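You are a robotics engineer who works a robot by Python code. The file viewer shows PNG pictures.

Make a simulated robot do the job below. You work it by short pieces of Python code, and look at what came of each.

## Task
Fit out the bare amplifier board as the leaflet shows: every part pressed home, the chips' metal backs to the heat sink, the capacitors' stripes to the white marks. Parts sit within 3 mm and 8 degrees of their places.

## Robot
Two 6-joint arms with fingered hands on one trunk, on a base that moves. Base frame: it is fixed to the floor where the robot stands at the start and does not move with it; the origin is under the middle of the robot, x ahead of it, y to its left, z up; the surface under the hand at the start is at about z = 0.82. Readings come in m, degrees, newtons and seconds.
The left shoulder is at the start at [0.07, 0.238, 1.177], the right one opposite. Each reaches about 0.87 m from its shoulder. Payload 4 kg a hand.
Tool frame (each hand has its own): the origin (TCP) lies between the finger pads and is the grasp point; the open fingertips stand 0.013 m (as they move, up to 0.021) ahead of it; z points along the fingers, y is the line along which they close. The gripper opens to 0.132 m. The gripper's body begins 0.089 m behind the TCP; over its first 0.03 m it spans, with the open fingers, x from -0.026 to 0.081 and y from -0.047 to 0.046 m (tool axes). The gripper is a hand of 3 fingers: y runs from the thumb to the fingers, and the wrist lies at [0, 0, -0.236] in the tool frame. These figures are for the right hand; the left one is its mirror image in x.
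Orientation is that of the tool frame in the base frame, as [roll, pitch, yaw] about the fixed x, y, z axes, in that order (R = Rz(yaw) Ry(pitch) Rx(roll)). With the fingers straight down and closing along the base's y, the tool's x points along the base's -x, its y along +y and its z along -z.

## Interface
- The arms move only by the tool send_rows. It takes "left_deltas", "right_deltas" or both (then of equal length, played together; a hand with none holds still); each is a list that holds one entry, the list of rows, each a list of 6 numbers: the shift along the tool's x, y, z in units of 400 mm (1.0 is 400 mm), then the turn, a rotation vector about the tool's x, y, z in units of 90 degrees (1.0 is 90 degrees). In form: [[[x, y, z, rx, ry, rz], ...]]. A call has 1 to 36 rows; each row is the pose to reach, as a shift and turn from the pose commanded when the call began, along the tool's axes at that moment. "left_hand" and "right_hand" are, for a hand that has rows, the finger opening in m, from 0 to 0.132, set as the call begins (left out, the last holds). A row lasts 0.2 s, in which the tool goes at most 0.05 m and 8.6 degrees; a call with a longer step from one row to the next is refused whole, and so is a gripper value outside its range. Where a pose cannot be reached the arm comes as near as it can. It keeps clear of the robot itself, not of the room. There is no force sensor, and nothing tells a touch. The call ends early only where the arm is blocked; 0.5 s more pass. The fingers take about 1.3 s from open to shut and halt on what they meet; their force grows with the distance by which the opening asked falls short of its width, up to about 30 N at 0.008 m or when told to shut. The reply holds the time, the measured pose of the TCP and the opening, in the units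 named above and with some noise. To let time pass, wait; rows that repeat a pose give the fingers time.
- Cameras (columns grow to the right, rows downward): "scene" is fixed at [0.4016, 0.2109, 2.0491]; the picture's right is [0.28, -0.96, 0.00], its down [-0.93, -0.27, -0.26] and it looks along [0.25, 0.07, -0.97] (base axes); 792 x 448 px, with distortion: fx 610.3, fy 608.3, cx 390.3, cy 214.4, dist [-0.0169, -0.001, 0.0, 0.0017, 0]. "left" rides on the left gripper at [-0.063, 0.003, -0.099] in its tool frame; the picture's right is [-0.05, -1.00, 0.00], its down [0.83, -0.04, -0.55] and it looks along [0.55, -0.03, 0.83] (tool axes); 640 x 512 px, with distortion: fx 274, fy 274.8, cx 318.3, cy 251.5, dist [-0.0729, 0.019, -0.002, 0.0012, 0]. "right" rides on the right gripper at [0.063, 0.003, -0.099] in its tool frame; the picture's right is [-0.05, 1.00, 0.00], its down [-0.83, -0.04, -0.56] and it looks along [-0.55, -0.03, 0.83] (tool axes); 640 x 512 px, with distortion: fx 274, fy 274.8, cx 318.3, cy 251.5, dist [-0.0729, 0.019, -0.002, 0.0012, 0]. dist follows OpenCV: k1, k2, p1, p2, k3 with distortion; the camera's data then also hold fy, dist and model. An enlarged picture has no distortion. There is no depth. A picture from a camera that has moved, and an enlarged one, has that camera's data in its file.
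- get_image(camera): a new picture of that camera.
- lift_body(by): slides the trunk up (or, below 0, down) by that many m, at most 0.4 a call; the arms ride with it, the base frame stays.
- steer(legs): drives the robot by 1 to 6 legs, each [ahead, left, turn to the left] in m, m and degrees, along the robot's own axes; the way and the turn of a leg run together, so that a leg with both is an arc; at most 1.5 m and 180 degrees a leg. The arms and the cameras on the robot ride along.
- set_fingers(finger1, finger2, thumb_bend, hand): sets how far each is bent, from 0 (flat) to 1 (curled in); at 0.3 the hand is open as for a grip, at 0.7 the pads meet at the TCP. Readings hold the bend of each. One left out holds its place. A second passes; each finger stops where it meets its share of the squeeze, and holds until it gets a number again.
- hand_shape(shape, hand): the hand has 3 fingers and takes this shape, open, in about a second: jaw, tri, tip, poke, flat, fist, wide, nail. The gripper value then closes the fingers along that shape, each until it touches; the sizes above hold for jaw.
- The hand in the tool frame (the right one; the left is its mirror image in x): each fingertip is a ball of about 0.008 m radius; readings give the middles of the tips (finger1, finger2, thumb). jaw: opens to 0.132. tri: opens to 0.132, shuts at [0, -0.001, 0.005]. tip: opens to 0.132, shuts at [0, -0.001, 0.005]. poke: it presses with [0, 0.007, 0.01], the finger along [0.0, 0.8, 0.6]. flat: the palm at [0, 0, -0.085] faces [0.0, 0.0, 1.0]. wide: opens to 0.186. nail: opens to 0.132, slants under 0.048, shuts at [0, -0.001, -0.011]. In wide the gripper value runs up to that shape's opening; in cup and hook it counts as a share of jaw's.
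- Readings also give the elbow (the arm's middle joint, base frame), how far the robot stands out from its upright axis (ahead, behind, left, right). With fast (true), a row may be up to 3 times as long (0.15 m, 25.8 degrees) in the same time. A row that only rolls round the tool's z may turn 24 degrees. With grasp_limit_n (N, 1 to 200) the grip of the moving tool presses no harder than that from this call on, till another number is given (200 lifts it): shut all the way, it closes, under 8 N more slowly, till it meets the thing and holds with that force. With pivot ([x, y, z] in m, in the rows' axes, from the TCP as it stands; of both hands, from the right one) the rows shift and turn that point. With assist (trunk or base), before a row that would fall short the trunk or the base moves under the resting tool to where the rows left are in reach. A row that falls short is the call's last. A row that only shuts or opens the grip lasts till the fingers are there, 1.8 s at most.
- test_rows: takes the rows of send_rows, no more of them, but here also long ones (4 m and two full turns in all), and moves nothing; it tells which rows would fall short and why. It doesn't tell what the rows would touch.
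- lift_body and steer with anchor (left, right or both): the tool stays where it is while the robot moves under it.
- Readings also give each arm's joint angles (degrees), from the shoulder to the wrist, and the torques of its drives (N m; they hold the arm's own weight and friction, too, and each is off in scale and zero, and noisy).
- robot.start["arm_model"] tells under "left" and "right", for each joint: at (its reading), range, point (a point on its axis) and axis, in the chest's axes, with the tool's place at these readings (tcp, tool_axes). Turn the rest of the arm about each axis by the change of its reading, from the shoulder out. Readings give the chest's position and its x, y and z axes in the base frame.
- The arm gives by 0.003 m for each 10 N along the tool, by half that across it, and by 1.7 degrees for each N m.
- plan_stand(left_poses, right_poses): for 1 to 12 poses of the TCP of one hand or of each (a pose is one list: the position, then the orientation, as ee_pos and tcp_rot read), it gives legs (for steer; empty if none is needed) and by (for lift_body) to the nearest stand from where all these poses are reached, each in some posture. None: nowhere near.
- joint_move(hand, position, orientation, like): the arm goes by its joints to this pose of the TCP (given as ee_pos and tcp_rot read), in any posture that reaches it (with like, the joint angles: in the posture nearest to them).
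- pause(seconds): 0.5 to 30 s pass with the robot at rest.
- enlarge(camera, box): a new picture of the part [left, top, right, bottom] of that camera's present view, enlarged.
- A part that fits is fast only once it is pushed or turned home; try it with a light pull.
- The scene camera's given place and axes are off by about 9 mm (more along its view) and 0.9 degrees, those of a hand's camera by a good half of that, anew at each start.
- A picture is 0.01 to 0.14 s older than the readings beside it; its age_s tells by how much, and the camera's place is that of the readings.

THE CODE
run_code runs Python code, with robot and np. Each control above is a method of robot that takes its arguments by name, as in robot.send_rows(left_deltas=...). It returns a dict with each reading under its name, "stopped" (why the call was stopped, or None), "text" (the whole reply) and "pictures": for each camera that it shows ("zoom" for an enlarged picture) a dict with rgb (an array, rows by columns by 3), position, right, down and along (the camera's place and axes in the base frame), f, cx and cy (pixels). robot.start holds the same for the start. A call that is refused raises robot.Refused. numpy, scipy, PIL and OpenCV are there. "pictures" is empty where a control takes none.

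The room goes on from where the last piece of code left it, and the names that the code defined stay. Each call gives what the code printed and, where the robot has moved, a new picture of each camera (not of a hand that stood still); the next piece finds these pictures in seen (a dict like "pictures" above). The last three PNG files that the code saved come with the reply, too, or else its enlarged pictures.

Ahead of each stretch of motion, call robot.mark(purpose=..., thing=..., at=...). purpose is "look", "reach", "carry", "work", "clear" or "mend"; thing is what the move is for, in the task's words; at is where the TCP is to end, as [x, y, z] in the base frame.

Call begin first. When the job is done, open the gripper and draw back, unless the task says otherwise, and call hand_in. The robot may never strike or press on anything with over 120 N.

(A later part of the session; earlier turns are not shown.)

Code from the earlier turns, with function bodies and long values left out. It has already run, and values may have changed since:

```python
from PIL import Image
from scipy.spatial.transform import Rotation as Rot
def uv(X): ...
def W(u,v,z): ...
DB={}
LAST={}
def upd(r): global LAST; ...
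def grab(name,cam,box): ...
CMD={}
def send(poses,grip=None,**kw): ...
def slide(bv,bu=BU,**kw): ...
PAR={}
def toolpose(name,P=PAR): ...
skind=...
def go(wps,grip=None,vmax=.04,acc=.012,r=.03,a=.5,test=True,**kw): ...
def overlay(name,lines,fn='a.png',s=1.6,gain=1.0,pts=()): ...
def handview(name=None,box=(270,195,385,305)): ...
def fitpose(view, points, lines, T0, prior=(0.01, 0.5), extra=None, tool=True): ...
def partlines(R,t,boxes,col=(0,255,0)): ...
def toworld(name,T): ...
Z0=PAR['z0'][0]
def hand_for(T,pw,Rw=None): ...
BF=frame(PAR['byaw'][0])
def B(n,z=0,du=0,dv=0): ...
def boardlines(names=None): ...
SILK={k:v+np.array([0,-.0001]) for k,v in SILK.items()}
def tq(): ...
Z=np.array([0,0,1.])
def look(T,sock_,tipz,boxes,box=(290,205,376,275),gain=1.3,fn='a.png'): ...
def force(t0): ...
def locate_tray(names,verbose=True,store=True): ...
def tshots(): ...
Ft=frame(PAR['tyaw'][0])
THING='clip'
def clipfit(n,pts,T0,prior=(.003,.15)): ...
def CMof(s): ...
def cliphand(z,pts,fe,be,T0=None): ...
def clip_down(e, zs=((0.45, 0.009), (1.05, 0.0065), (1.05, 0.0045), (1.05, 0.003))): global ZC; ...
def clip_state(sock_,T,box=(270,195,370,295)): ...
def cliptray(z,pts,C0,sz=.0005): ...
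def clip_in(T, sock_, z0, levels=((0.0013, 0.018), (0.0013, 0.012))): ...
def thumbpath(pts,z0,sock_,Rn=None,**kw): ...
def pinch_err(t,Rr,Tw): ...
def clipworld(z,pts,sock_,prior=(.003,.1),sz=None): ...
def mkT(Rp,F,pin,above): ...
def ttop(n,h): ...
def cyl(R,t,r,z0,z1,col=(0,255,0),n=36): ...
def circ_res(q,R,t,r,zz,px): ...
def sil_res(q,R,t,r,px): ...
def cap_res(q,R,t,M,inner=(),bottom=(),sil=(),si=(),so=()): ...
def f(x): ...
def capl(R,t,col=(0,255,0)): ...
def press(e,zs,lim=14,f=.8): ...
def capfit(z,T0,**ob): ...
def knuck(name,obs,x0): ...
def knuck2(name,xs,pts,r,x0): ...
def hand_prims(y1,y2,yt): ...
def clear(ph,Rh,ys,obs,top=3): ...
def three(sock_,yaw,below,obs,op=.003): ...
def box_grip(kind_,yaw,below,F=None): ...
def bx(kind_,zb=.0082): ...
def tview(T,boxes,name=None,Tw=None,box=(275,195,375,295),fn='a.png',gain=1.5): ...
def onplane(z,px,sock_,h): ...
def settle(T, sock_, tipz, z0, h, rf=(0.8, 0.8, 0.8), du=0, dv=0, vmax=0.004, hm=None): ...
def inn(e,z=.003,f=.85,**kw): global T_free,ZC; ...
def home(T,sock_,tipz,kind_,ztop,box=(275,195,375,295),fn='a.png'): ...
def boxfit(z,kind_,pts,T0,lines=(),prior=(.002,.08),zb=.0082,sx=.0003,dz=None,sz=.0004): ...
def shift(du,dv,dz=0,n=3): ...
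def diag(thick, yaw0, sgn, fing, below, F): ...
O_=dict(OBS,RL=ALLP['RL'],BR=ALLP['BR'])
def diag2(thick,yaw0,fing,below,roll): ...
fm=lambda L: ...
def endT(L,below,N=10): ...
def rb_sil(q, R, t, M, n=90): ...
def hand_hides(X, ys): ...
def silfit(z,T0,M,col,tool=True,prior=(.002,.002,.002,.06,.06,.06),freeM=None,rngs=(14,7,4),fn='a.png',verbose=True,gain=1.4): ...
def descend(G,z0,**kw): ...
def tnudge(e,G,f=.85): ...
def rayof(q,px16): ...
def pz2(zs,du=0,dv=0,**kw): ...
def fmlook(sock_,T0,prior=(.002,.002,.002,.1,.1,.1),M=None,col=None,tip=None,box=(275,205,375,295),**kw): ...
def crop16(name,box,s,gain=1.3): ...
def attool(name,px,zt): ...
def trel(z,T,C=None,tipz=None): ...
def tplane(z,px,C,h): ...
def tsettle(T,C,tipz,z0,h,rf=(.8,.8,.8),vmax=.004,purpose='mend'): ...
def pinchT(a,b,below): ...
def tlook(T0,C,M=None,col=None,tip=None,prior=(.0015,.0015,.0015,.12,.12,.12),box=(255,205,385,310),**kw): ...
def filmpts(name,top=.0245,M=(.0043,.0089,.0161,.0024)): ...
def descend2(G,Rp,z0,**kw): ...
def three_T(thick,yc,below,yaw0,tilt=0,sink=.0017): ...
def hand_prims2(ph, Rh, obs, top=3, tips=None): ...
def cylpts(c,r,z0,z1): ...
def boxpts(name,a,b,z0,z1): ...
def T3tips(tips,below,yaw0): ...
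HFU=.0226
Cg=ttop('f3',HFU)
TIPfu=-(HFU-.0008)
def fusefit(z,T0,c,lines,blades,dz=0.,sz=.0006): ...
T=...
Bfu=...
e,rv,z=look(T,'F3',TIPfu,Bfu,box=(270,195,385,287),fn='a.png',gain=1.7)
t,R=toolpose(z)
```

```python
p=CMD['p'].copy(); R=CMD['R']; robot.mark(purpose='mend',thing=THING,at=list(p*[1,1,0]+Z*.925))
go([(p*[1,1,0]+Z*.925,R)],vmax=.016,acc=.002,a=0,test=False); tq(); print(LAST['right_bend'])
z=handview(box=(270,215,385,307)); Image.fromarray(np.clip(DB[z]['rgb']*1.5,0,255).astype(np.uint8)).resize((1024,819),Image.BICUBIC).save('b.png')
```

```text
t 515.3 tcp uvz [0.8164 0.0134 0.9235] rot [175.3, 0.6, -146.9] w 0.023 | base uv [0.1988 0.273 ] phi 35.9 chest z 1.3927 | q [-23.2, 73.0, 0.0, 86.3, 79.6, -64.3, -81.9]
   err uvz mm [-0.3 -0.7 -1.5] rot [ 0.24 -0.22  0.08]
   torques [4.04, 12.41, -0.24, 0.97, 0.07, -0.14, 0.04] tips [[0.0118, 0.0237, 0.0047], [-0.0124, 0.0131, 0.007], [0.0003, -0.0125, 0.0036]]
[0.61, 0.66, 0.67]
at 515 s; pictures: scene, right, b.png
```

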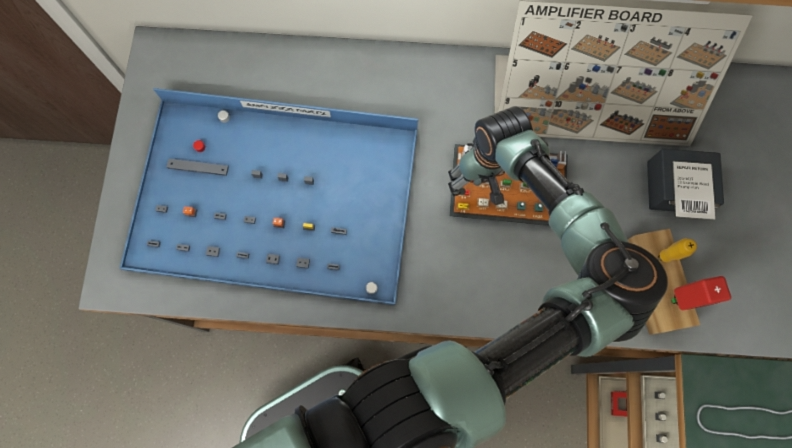

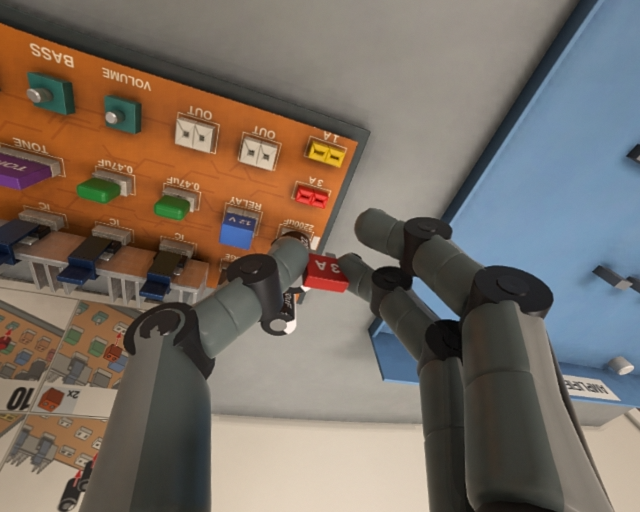

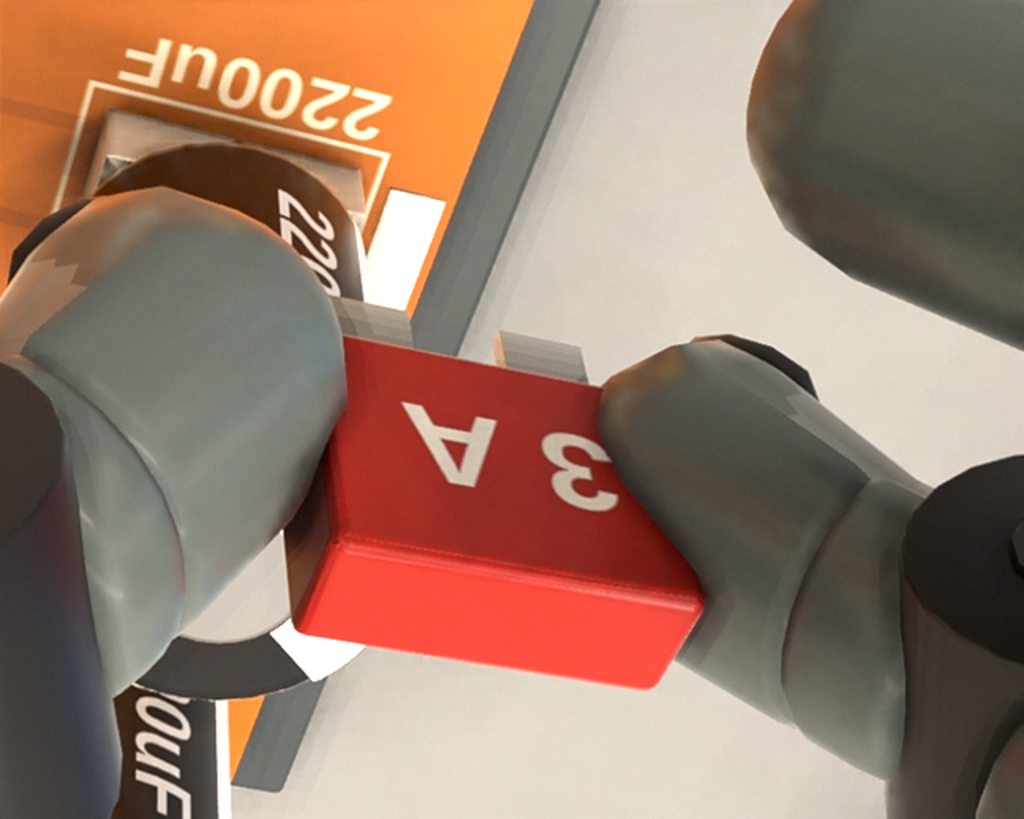

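```python
a_,b_,h_=PAR['b_fuse']; C=lambda k:((a_ if k[1]=='+' else -a_),(b_ if k[2]=='+' else -b_),(0 if k[0]=='t' else -.0146))
def fusefit2(z,T0,c,lines,blades,prior=(.01,.3)):
    P=[(C(k),px) for k,px in c.items()]+[((-.0005,y,TIPfu),px) for y,px in zip((-.0075,-.0025,.0025,.0075),blades) if px]
    T=fitpose(z,P,[(C(k1),C(k2),px) for k1,k2,pp in lines for px in pp],T0,prior=prior)
    print('turn',np.degrees(Rot.from_matrix(T0[0].T@T[0]).as_rotvec()).round(1),'shift',(T0[0].T@(T[1]-T0[1])*1000).round(1),'tips',[(T[0].T@(np.array(x)-T[1])*1000).round(1) for x in LAST['right_fingertips']]); return T
Thigh=T
T=fusefit2(z,T,{'t--':(336,538),'t-+':(708,602),'t++':(654,692),'t+-':(292,632)},[('b--','b-+',[(350,336),(470,360),(598,387)]),('b--','t--',[(326,465)])],[None,(409,314),(499,331),(581,347)])
overlay(z,partlines(*toworld(z,T),Bfu),'a.png',gain=1.5)
```

```text
res [-0.6 -1.5 -0.  -0.3  0.6  0.4 -0.   0.4  0.9 -1.6 -0.9 -1.1  0.2 -0.4 -1.5 -1.7 -1.2  0.8 -0.2  0.1 -0.8  0.   0.3  0.1]
t mm [-9.   2.3 -5.4] sd [0.3 0.  0.4] rot sd [0.2 0.3 0.3]
turn [-2.7  5.  -0.5] shift [1.8 1.6 8. ] tips [array([-26.7,  13.3, -10.3]), array([ -0.2,  12.8, -10.9]), array([ -2.4, -15.9, -11.2])]
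at 515 s; pictures: a.png
```

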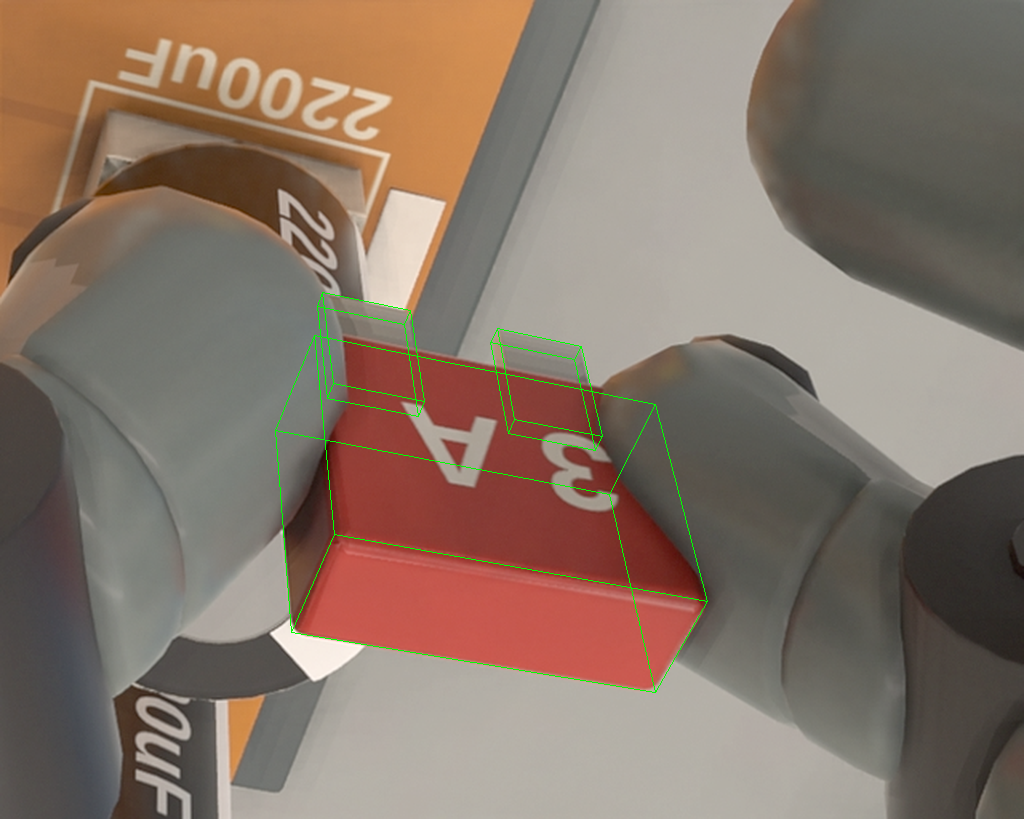

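```python
HC=Cg*[1,1,0]+Z*Z0
ph,Rh=hand_for(T,HC+Z*(.0077+.013-TIPfu),Ft); print(uv(ph))
robot.mark(purpose='mend',thing=THING,at=list(ph))
go([(W(.72,.273+.115,.925),Rh)],vmax=.04,acc=.007,r=.025,a=0); slide(.395)
go([(ph+Z*.02,Rh),(ph,Rh)],vmax=.02,acc=.005,r=.008,a=0); tq()
locate_tray(tshots()); z=tview(T,Bfu,box=(265,200,390,300),gain=1.5); e,rv=trel(z,T,HC,TIPfu)
```

```text
[0.7174 0.5118 0.8606]
t 519.6 tcp uvz [0.7187 0.3855 0.9225] rot [174.8, 6.2, -148.1] w 0.023 | base uv [0.1988 0.273 ] phi 35.9 chest z 1.3932 | q [8.8, -1.3, 0.0, 100.5, 2.1, -101.7, -74.4]
   err uvz mm [-1.3 -2.5 -2.5] rot [-0.04 -0.04  0.07]
t 521.5 tcp uvz [0.715  0.5087 0.9228] rot [174.8, 6.3, -147.8] w 0.023 | base uv [0.1927 0.3968] phi 36.1 chest z 1.3927 | q [8.7, -1.4, 0.0, 100.6, 2.1, -101.8, -74.4]
t 523.9 tcp uvz [0.7153 0.5127 0.8635] rot [174.9, 6.2, -148.5] w 0.023 | base uv [0.1927 0.3965] phi 36.1 chest z 1.3933 | q [8.0, -1.7, 0.0, 90.4, 1.7, -91.0, -74.3]
   err uvz mm [-2.1  0.9  2.9] rot [-0.13 -0.07 -0.34]
   torques [9.08, -1.64, -0.23, 5.77, -0.1, -0.07, 0.08] tips [[0.0118, 0.0237, 0.0047], [-0.012, 0.014, 0.0069], [0.0003, -0.0125, 0.0036]]
   tray: n 122 rms mm 0.14 d [ 1.4  1.  -1.3] [-0.05  0.05 -0.08] sd [0.08 0.08 0.08] tcp [716.7 513.7 862.2]
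   tip rel holder mm [-0.7  1.7 22.3] rot [-0.2 -0.  -0.4]
at 524 s; pictures: scene, right, left, a.png
```

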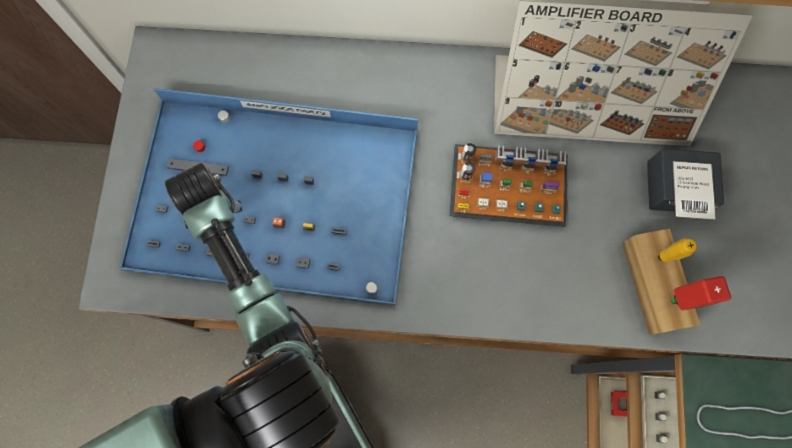

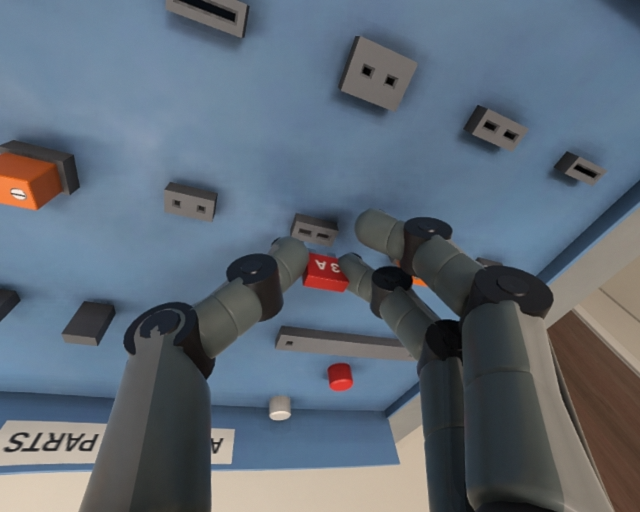

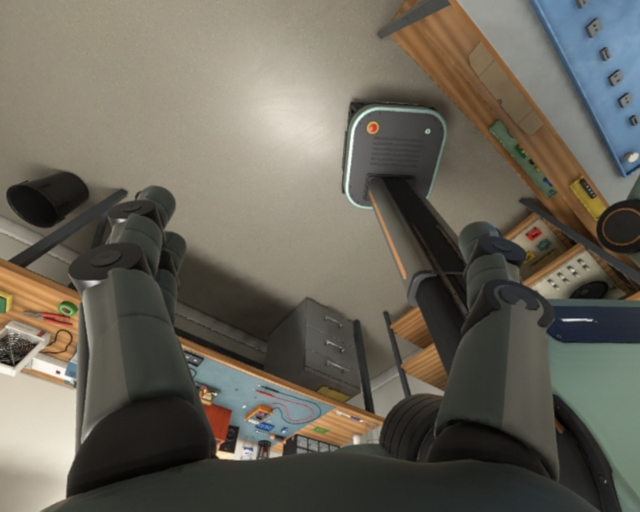

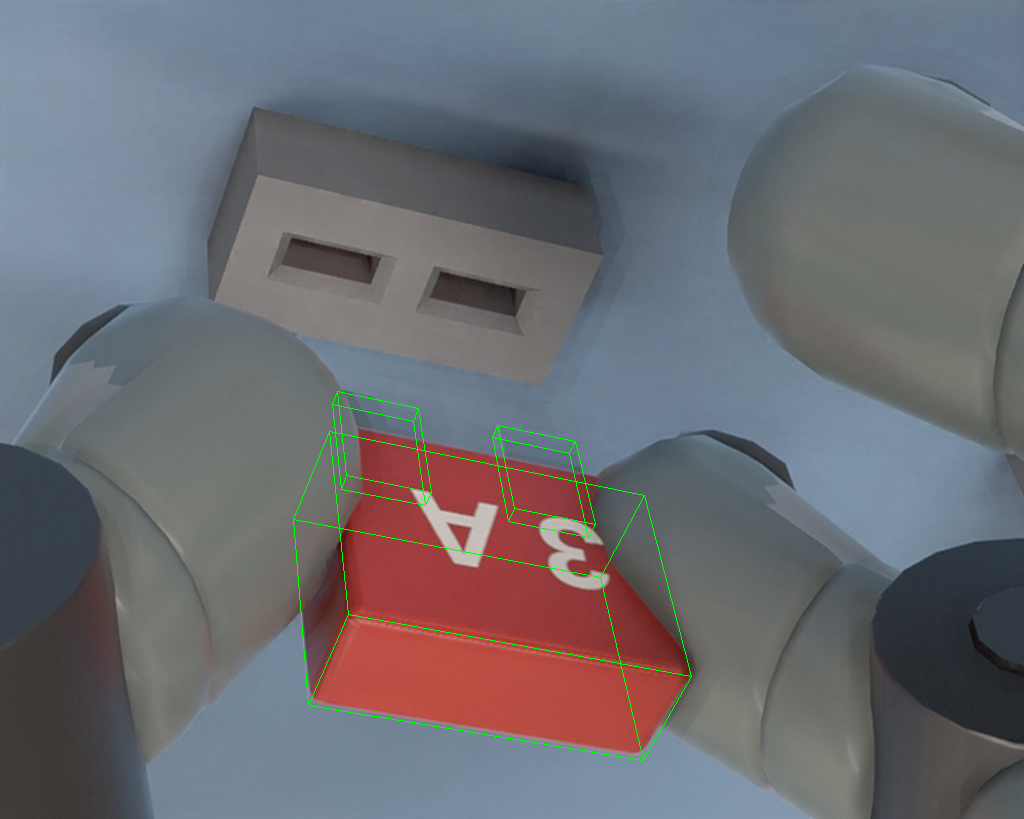

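```python
h1=np.mean([tplane(z,p_,Cg,.0077) for p_ in [(284,232),(397,258),(380,303),(267,277)]],0); h2=np.mean([tplane(z,p_,Cg,.0077) for p_ in [(433,266),(541,291),(524,336),(417,311)]],0); print(h1,h2)
HC=Cg*[1,1,0]+Z*Z0+Ft@((h1+h2)/2000*[1,1,0])
tsettle(T,HC,TIPfu,z,.0093,rf=(.5,.5,.5)); tq()
locate_tray(tshots()); z=tview(T,Bfu,box=(265,200,390,300),gain=1.7); e,rv=trel(z,T,HC,TIPfu)
```

```text
[ 0.05 -4.7   7.7 ] [0.175 5.275 7.7  ]
t 525.4 tcp uvz [0.7177 0.512  0.8489] rot [174.9, 6.2, -148.5] w 0.023 | base uv [0.1927 0.3965] phi 36.1 chest z 1.3933 | q [8.1, -1.4, 0.0, 87.8, 1.9, -88.5, -74.4]
   err uvz mm [-0.4  1.7  1.2] rot [-0.22 -0.08 -0.55]
   torques [9.17, -1.47, -0.4, 5.62, -0.09, 0.05, 0.05] tips [[0.0118, 0.0237, 0.0047], [-0.012, 0.014, 0.0069], [0.0003, -0.0125, 0.0036]]
   tray: n 85 rms mm 0.12 d [ 0.5  0.9 -0.3] [-0.03  0.01 -0.11] sd [0.07 0.09 0.09] tcp [718.3 512.9 848.6]
   tip rel holder mm [0.8 0.7 8.6] rot [-0.2 -0.1 -0.4]
at 525 s; pictures: scene, right, a.png
```

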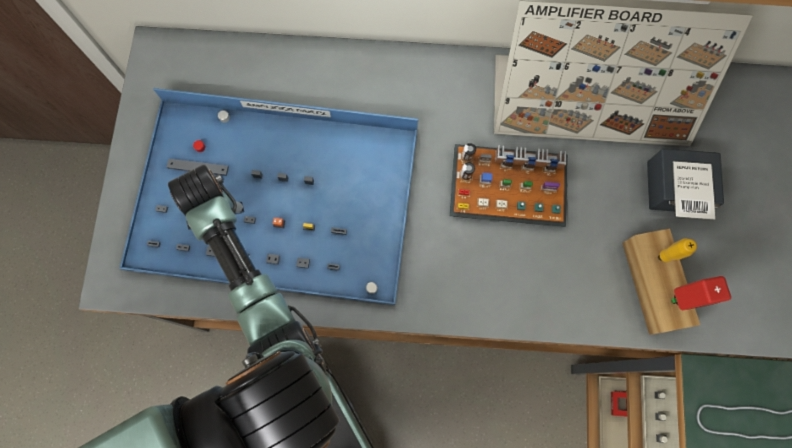

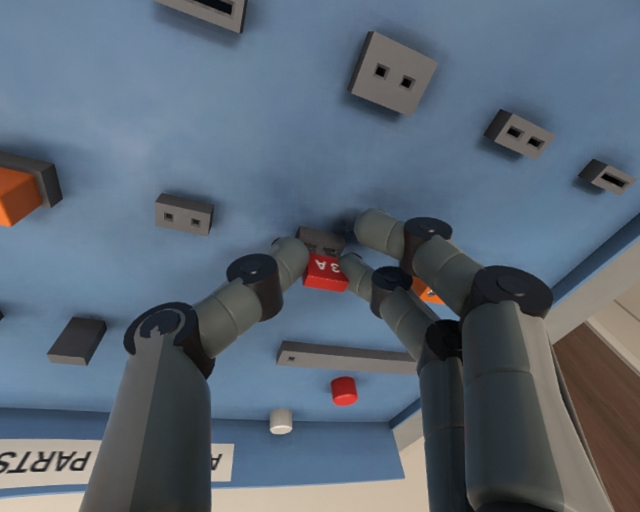

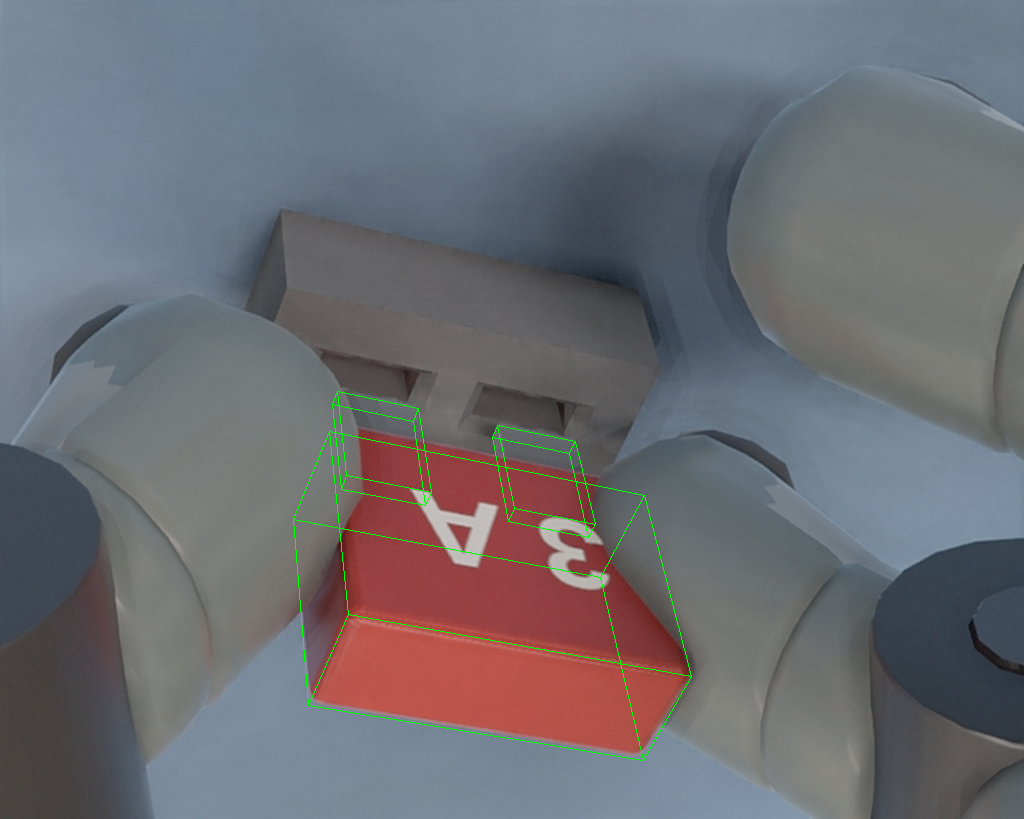

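```python
T_free=list(LAST['right_joint torques']); p=CMD['p'].copy(); d=Ft@np.array([-.0005,-.0005,0]); R=CMD['R']
robot.mark(purpose='mend',thing=THING,at=list(p+d-Z*.0045))
send([(p+d*min(1,(k+1)/1)-Z*h/1000,R) for k,h in enumerate([0,1,2.2,3.4,4.6])]); force(T_free); tq()
locate_tray(tshots()); z=tview(T,Bfu,box=(265,200,390,300),gain=1.9); e,rv=trel(z,T,HC,TIPfu)
```

```text
t 526.9 tcp uvz [0.718  0.5109 0.8456] rot [174.7, 6.4, -148.4] w 0.0251 | base uv [0.1927 0.3965] phi 36.1 chest z 1.3938 | q [7.7, -1.3, 0.0, 87.6, 2.2, -87.7, -74.4]
   err uvz mm [0.4 1.1 2.5] rot [ 0.04 -0.2  -0.42]
   hand pushes with uvz N [-0.1 -1.5 -4.1]
   torques [6.5, -0.6, -0.34, 4.18, -0.41, -0.25, 0.05] tips [[0.0118, 0.0237, 0.0047], [-0.0113, 0.0132, 0.0072], [0.0004, -0.015, 0.0052]]
   tray: n 78 rms mm 0.18 d [-1.1  2.6 -0.2] [ 0.12 -0.11  0.18] sd [0.07 0.11 0.1 ] tcp [716.9 513.5 845.4]
   tip rel holder mm [-0.6  1.5  5.5] rot [ 0.3 -0.3 -0. ]
at 527 s; pictures: scene, right, a.png
```

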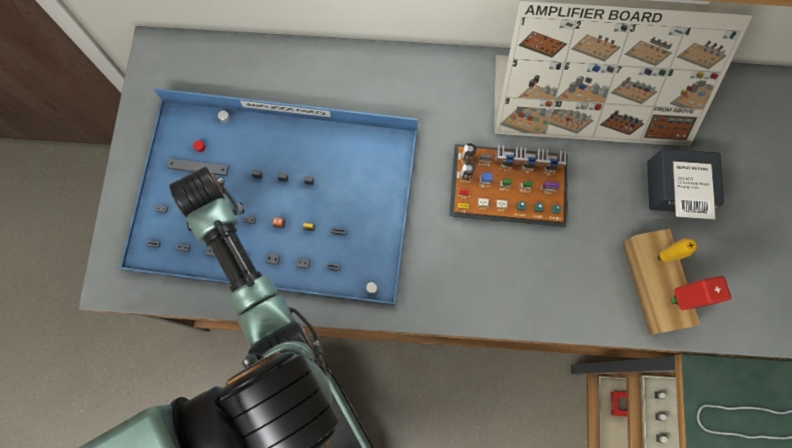

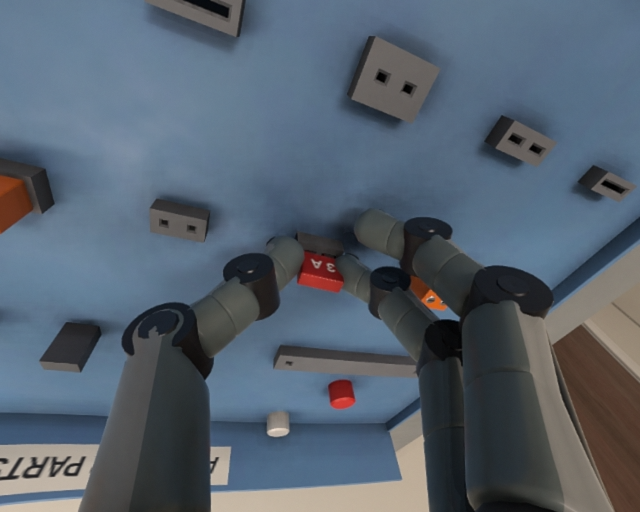

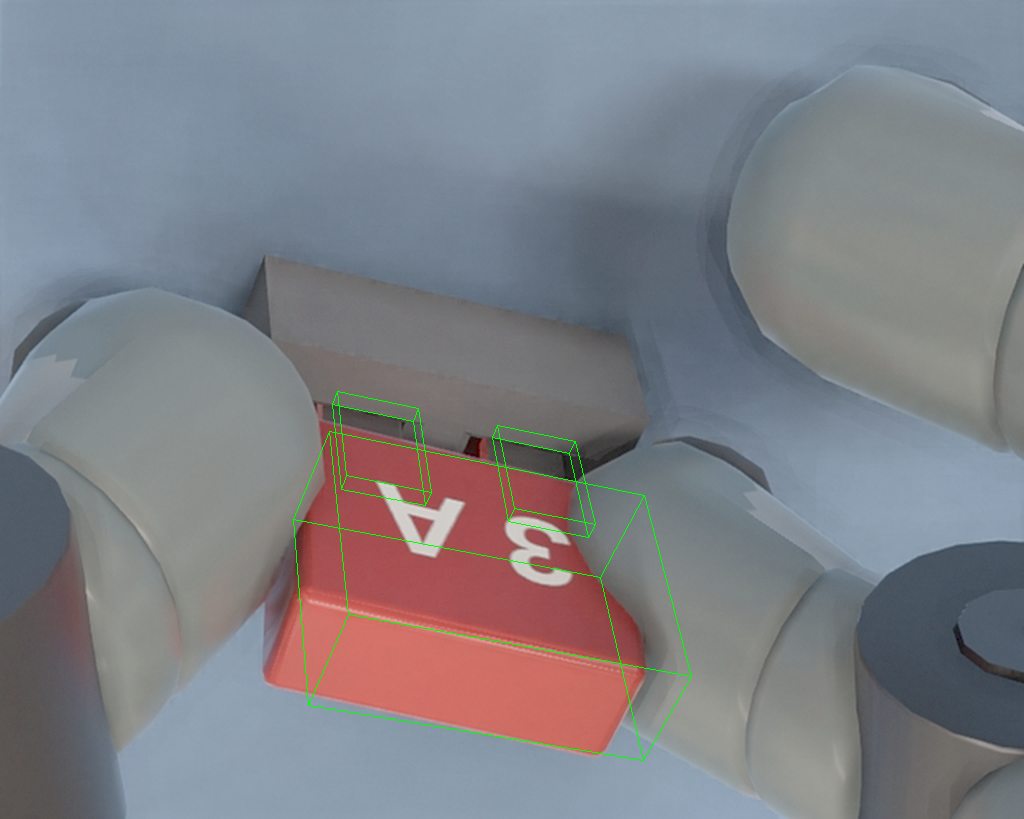

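```python
r=upd(robot.set_fingers(finger2=.605,thumb_bend=.655,hand='right')); tq()
t,R=locate_tray(tshots()); z=tview((R.T@Ft,R.T@(HC+Z*HFU-t)),Bfu[:1],box=(265,200,390,300),gain=1.7)
```

```text
torques [9.02, -1.6, -0.35, 5.65, -0.01, 0.01, 0.05] tips [[0.0118, 0.0237, 0.0047], [-0.012, 0.024, 0.0059], [0.0, -0.0181, 0.0043]]
   tray: n 78 rms mm 0.09 d [-1.1  1.  -1.1] [-0.05 -0.04 -0.23] sd [0.06 0.09 0.09] tcp [716.3 511.9 843.6]
at 528 s; pictures: scene, right, a.png
```

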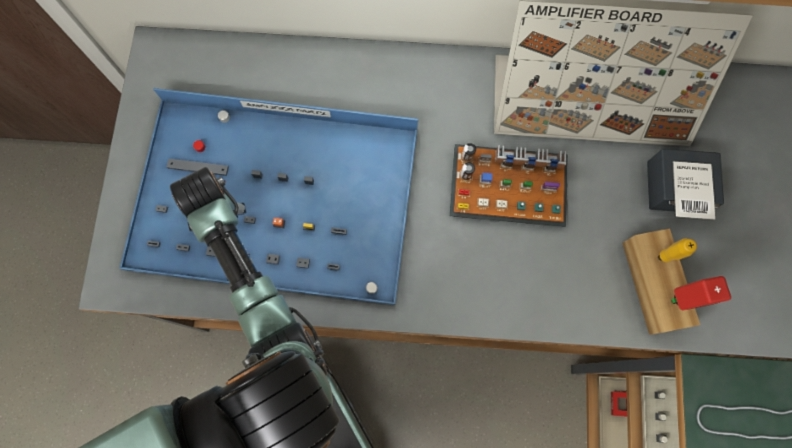

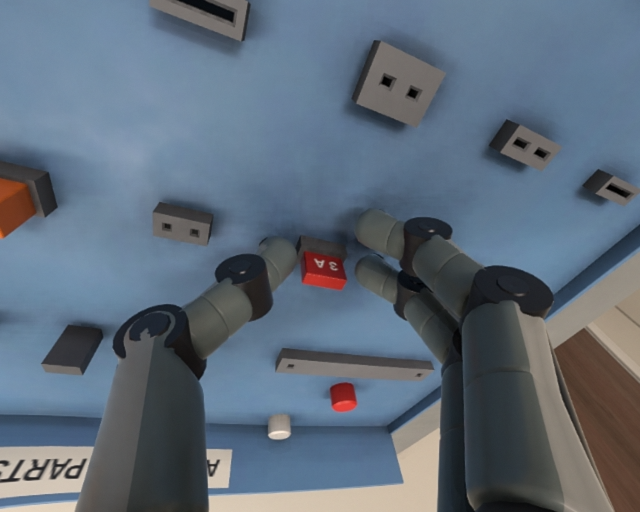

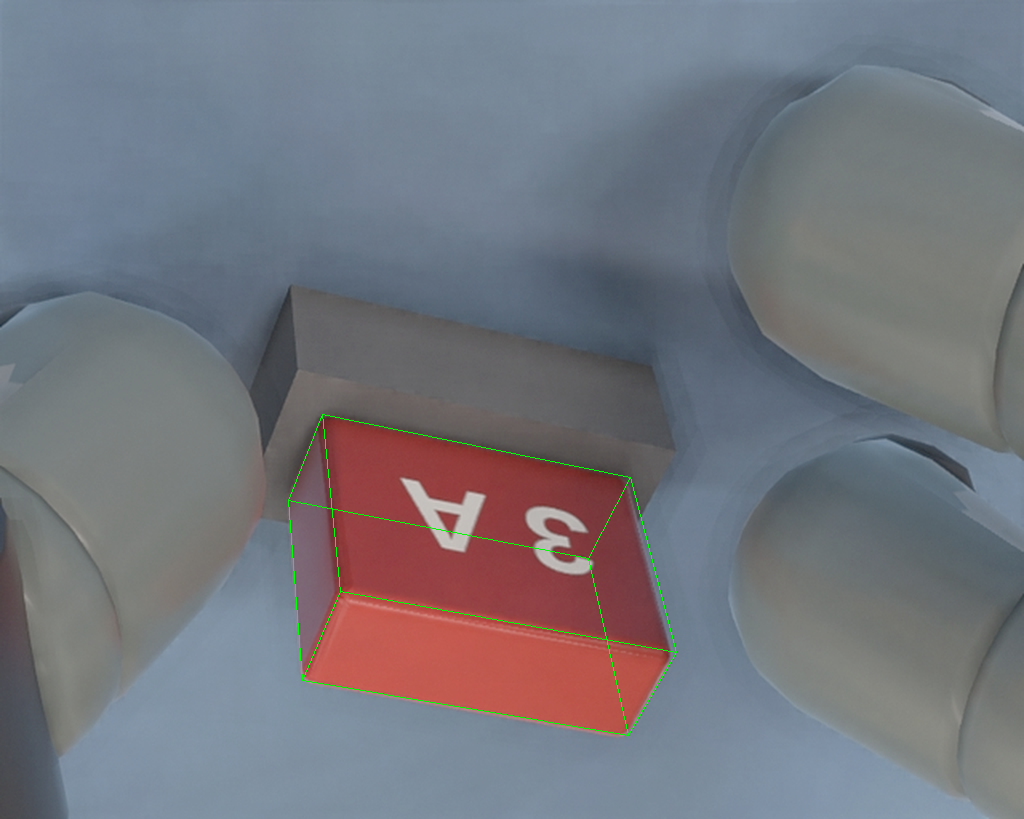

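```python
def pairT(a,b,A,B_):
    a,b,A,B_=map(np.array,(a,b,A,B_)); e=(b-a)/np.linalg.norm(b-a); up=-Z-e*(-Z@e); up/=np.linalg.norm(up)
    E=(B_-A)/np.linalg.norm(B_-A); U=Z-E*(Z@E); U/=np.linalg.norm(U)
    R=np.stack([np.cross(e,up),e,up],1)@np.stack([np.cross(E,U),E,U],1).T; return R,(a+b)/2-R@((A+B_)/2)
Tfu2=pairT((0,-.0150,.004),(-.012,.0178,.0056),(0,-.0174,-.004),(0,.0171,.0023)); print(Tfu2)
O2=dict(O_); O2['F3']=boxpts('F3',.0033,.0095,.008,.0226)
for s,O in (('F3',O_),('F1',O2)):
    for extra in (0,5):
        ph,Rh=hand_for((Tfu2[0]@Rot.from_euler('x',-extra,degrees=True).as_matrix(),Tfu2[1]),B(s,.0226)); print(s,Rot.from_matrix(Rh).as_euler('xyz',degrees=True).round(1),clear(ph,Rh,(.0237,.016,-.0138),O),clear(ph,Rh,(.0237,.023,-.021),O,top=1))
Cg=HC+Z*HFU; G,Rp=hand_for(Tfu2,Cg,Ft); t,R=toolpose(z); print(uv(G-t)*1000,np.degrees(Rot.from_matrix(Rp@R.T).magnitude()))
```

```text
(array([[-0.9391, -0.3348, -0.0771],
       [-0.3436,  0.9152,  0.2108],
       [ 0.    ,  0.2245, -0.9745]]), array([-0.0061,  0.0017,  0.004 ]))
F3 [ 167.8    4.4 -149. ] [(np.float64(11.0), 'RL', 'th dip'), (np.float64(20.1), 'CP2', 'th tip'), (np.float64(31.0), 'FM1', 'th prox')] [(np.float64(8.1), 'RL', 'th dip')]
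F3 [ 163.1    6.1 -149.4] [(np.float64(10.1), 'RL', 'th dip'), (np.float64(19.9), 'CP2', 'th tip'), (np.float64(25.6), 'FM1', 'th prox')] [(np.float64(7.2), 'RL', 'th dip')]
F1 [ 167.8    4.4 -149. ] [(np.float64(18.8), 'F3', 'f2 tip'), (np.float64(40.0), 'RL', 'th dip'), (np.float64(44.3), 'FM1', 'th pip')] [(np.float64(19.5), 'F3', 'th tip')]
F1 [ 163.1    6.1 -149.4] [(np.float64(18.9), 'F3', 'f2 tip'), (np.float64(38.7), 'RL', 'th pip'), (np.float64(40.2), 'FM1', 'th pip')] [(np.float64(19.2), 'F3', 'th tip')]
[3.0905 0.3581 6.6762] 7.388827447932926
at 528 s; pictures: none, as the robot has not moved
```

```python
robot.mark(purpose='mend',thing=THING,at=list(G))
go([(CMD['p']+G-t,Rp@R.T@CMD['R'])],vmax=.003,acc=.002,a=0,test=False); tq()
t,R=locate_tray(tshots()); e=Ft.T@(t-G)*1000; print('off',e.round(1)); z=tview(Tfu2,Bfu[:1],Tw=(Ft,Cg),box=(270,190,385,282))
print([(Ft.T@(t+R@np.array(p_)-Cg)*1000).round(1) for p_ in ([-.012,.0178,.0056],[0,-.015,.004])])
```

```text
t 529.4 tcp uvz [0.7215 0.5099 0.851 ] rot [167.6, 4.1, -150.4] w 0.0276 | base uv [0.1927 0.3965] phi 36.1 chest z 1.3936 | q [8.1, 3.7, 0.0, 87.3, 14.2, -87.6, -72.6]
   err uvz mm [ 0.8 -0.3  1.3] rot [ 0.01  0.24 -0.08]
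   torques [9.0, 0.12, -0.3, 5.57, 0.17, -0.08, 0.1] tips [[0.0118, 0.0237, 0.0047], [-0.0125, 0.0249, 0.0046], [0.0, -0.0181, 0.0043]]
   tray: n 90 rms mm 0.12 d [-0.8  1.6 -1.3] [-0.09  0.03 -0.17] sd [0.07 0.09 0.11] tcp [720.7 511.5 849.7]
off [ 1.3 -0.7 -0.6]
[array([ 1.3, 16.3,  1.7]), array([  1.2, -18.1,  -4.6])]
at 529 s; pictures: scene, right, a.png
```

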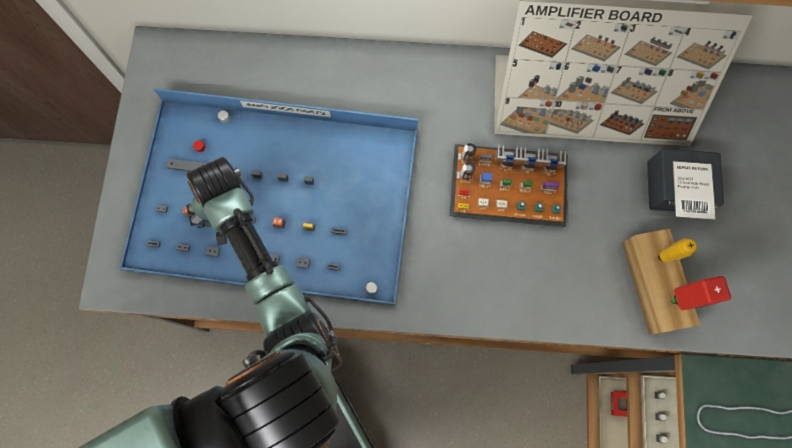

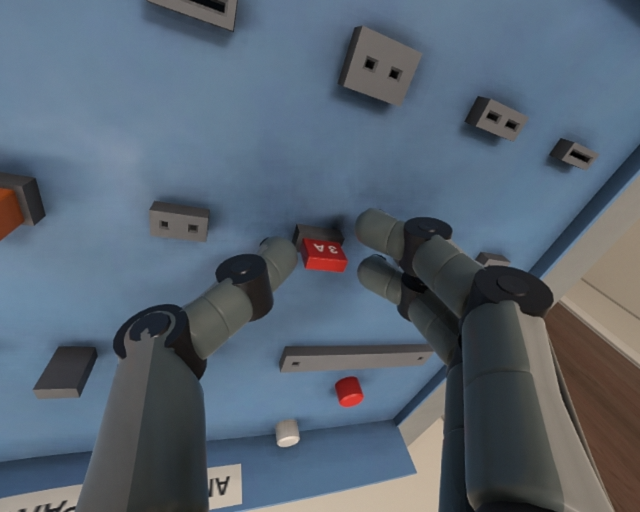

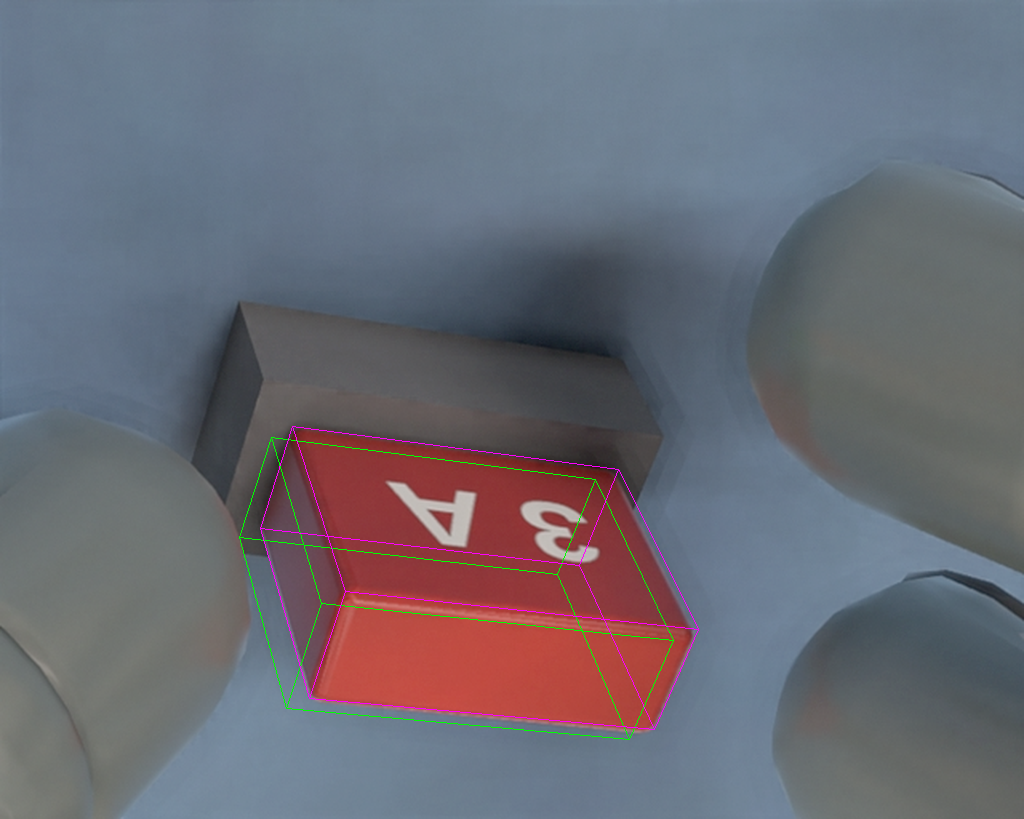

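```python
p=CMD['p'].copy(); d=Ft@np.array([-.001,.0008,.0005]); send([(p+d*(k+1)/2,CMD['R']) for k in range(2)],grasp_limit_n=15)
t,R=locate_tray(tshots()); e=Ft.T@(t-G)*1000; print('   off',e.round(1))
if abs(e[0])<1.1 and abs(e[1])<1.3 and abs(e[2])<1:
    r=upd(robot.set_fingers(finger2=.70,thumb_bend=.678,hand='right')); print(r['right_bend'],r['right_gripper_width']); tq()
    t,R=locate_tray(tshots())
T=(R.T@Ft,R.T@(Cg-t)); z=tview(T,Bfu[:1],box=(270,195,385,287),gain=1.6); print([(Ft.T@(t+R@np.array(p_)-Cg)*1000).round(1) for p_ in LAST['right_fingertips']])
```

```text
t 530.3 tcp uvz [0.7203 0.5112 0.85  ] rot [167.6, 4.1, -150.4] w 0.0276 | base uv [0.1927 0.3965] phi 36.1 chest z 1.3936 | q [8.1, 3.3, 0.0, 87.4, 13.9, -87.7, -72.6]
   err uvz mm [ 0.6  0.2 -0.2] rot [ 0.01  0.24 -0.08]
   tray: n 92 rms mm 0.12 d [-1.   2.4  0.1] [-0.03  0.03 -0.15] sd [0.07 0.09 0.12] tcp [719.3 513.6 850.1]
   off [-0.2  1.3 -0.2]
[0.61, 0.65, 0.67] 0.0245
   torques [8.15, 0.02, -0.36, 5.66, -0.04, -0.07, 0.07] tips [[0.0118, 0.0237, 0.0047], [-0.0118, 0.0148, 0.007], [-0.0006, -0.0148, 0.0035]]
   tray: n 96 rms mm 0.11 d [-1.   2.5  0.2] [-0.01  0.02 -0.14] sd [0.07 0.08 0.12] tcp [719.8 513.8 850.7]
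[array([-24.1,  15.8,   3.1]), array([ 1.1, 16.1,  0.6]), array([  0.7, -15.5,  -3.1])]
at 532 s; pictures: scene, right, a.png
```

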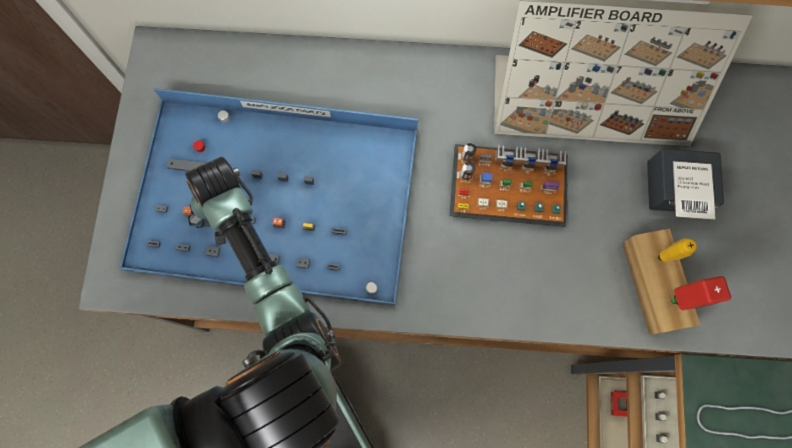

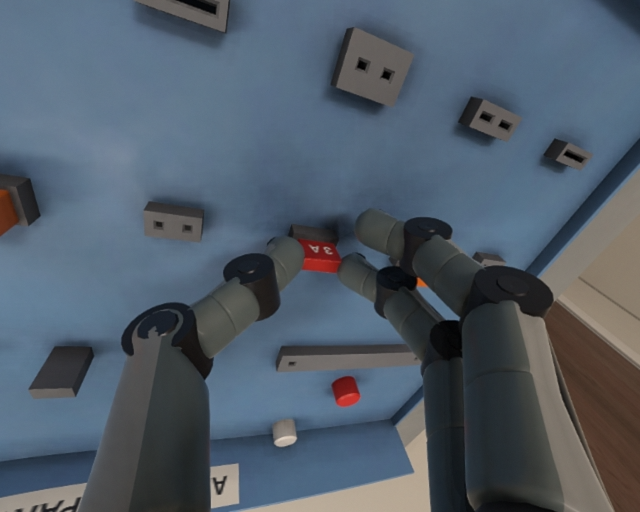

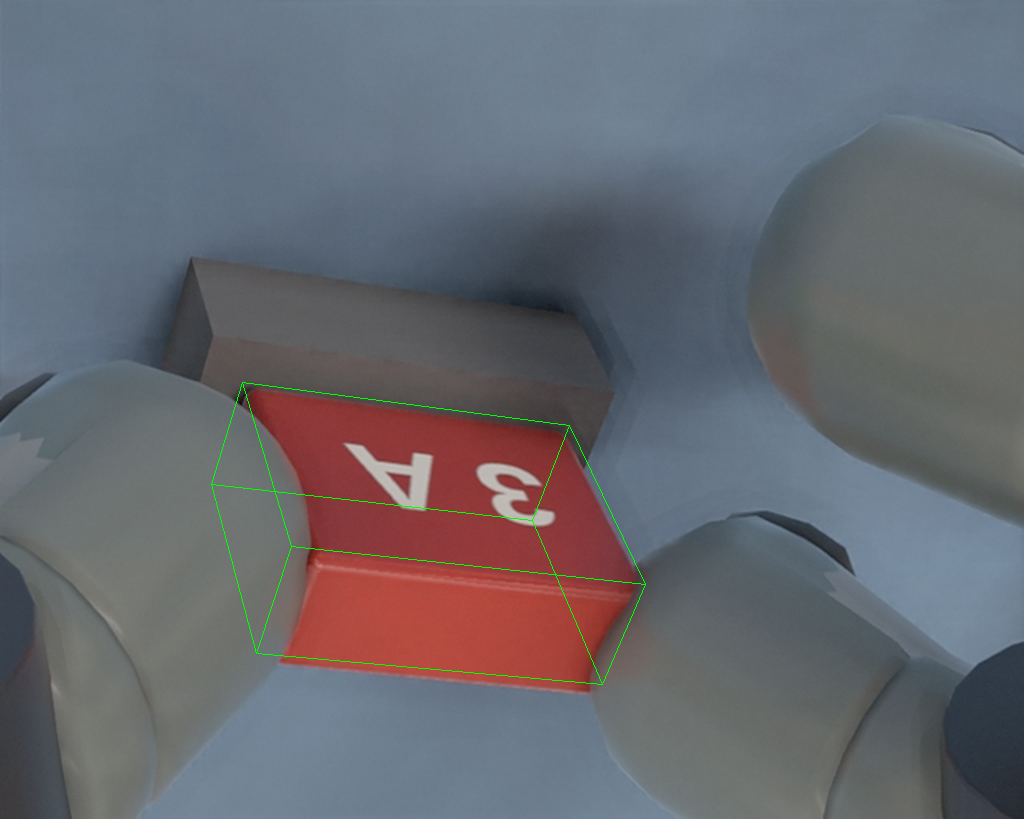

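```python
T_free=list(LAST['right_joint torques']); p0=CMD['p'].copy(); R0=CMD['R']; t0,_=toolpose(z); d=Ft@np.array([-.0003,-.0005,0])
robot.mark(purpose='mend',thing=THING,at=list(p0+d-Z*.0045))
send([(p0+d*min(1,(k+1)/2)-Z*h/1000,R0) for k,h in enumerate([1,2,3,3.8,4.5])]); force(T_free); tq(); print(LAST['right_bend'])
t,R=locate_tray(tshots()); print('hand moved',(Ft.T@(t-t0)*1000).round(1)); z=tview((R.T@Ft,R.T@(Cg-t)),Bfu[:1],box=(270,195,385,287),gain=1.6); print([(Ft.T@(t+R@np.array(p_)-Cg)*1000).round(1) for p_ in LAST['right_fingertips']])
```

```text
t 532.9 tcp uvz [0.72   0.5098 0.8473] rot [167.6, 4.1, -150.4] w 0.0224 | base uv [0.1927 0.3965] phi 36.1 chest z 1.3936 | q [7.9, 3.6, 0.0, 86.8, 14.1, -87.0, -72.8]
   err uvz mm [ 0.5 -0.7  1.6] rot [ 0.01  0.24 -0.08]
   hand pushes with uvz N [-0.5  0.8 -1.4]
   torques [7.48, -0.68, -0.37, 5.26, 0.06, -0.1, 0.03] tips [[0.0118, 0.0237, 0.0047], [-0.012, 0.0144, 0.006], [-0.0004, -0.0123, 0.0019]]
[0.61, 0.66, 0.66]
   tray: n 84 rms mm 0.11 d [-0.3  1.7 -1.2] [-0.07  0.01 -0.16] sd [0.07 0.09 0.12] tcp [719.7 511.5 846.1]
hand moved [-0.  -2.3 -4.6]
[array([-24.1,  13.5,  -1.5]), array([ 1.4, 13.2, -3.1]), array([ -0.3, -16. ,  -5.6])]
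at 533 s; pictures: scene, right, a.png
```

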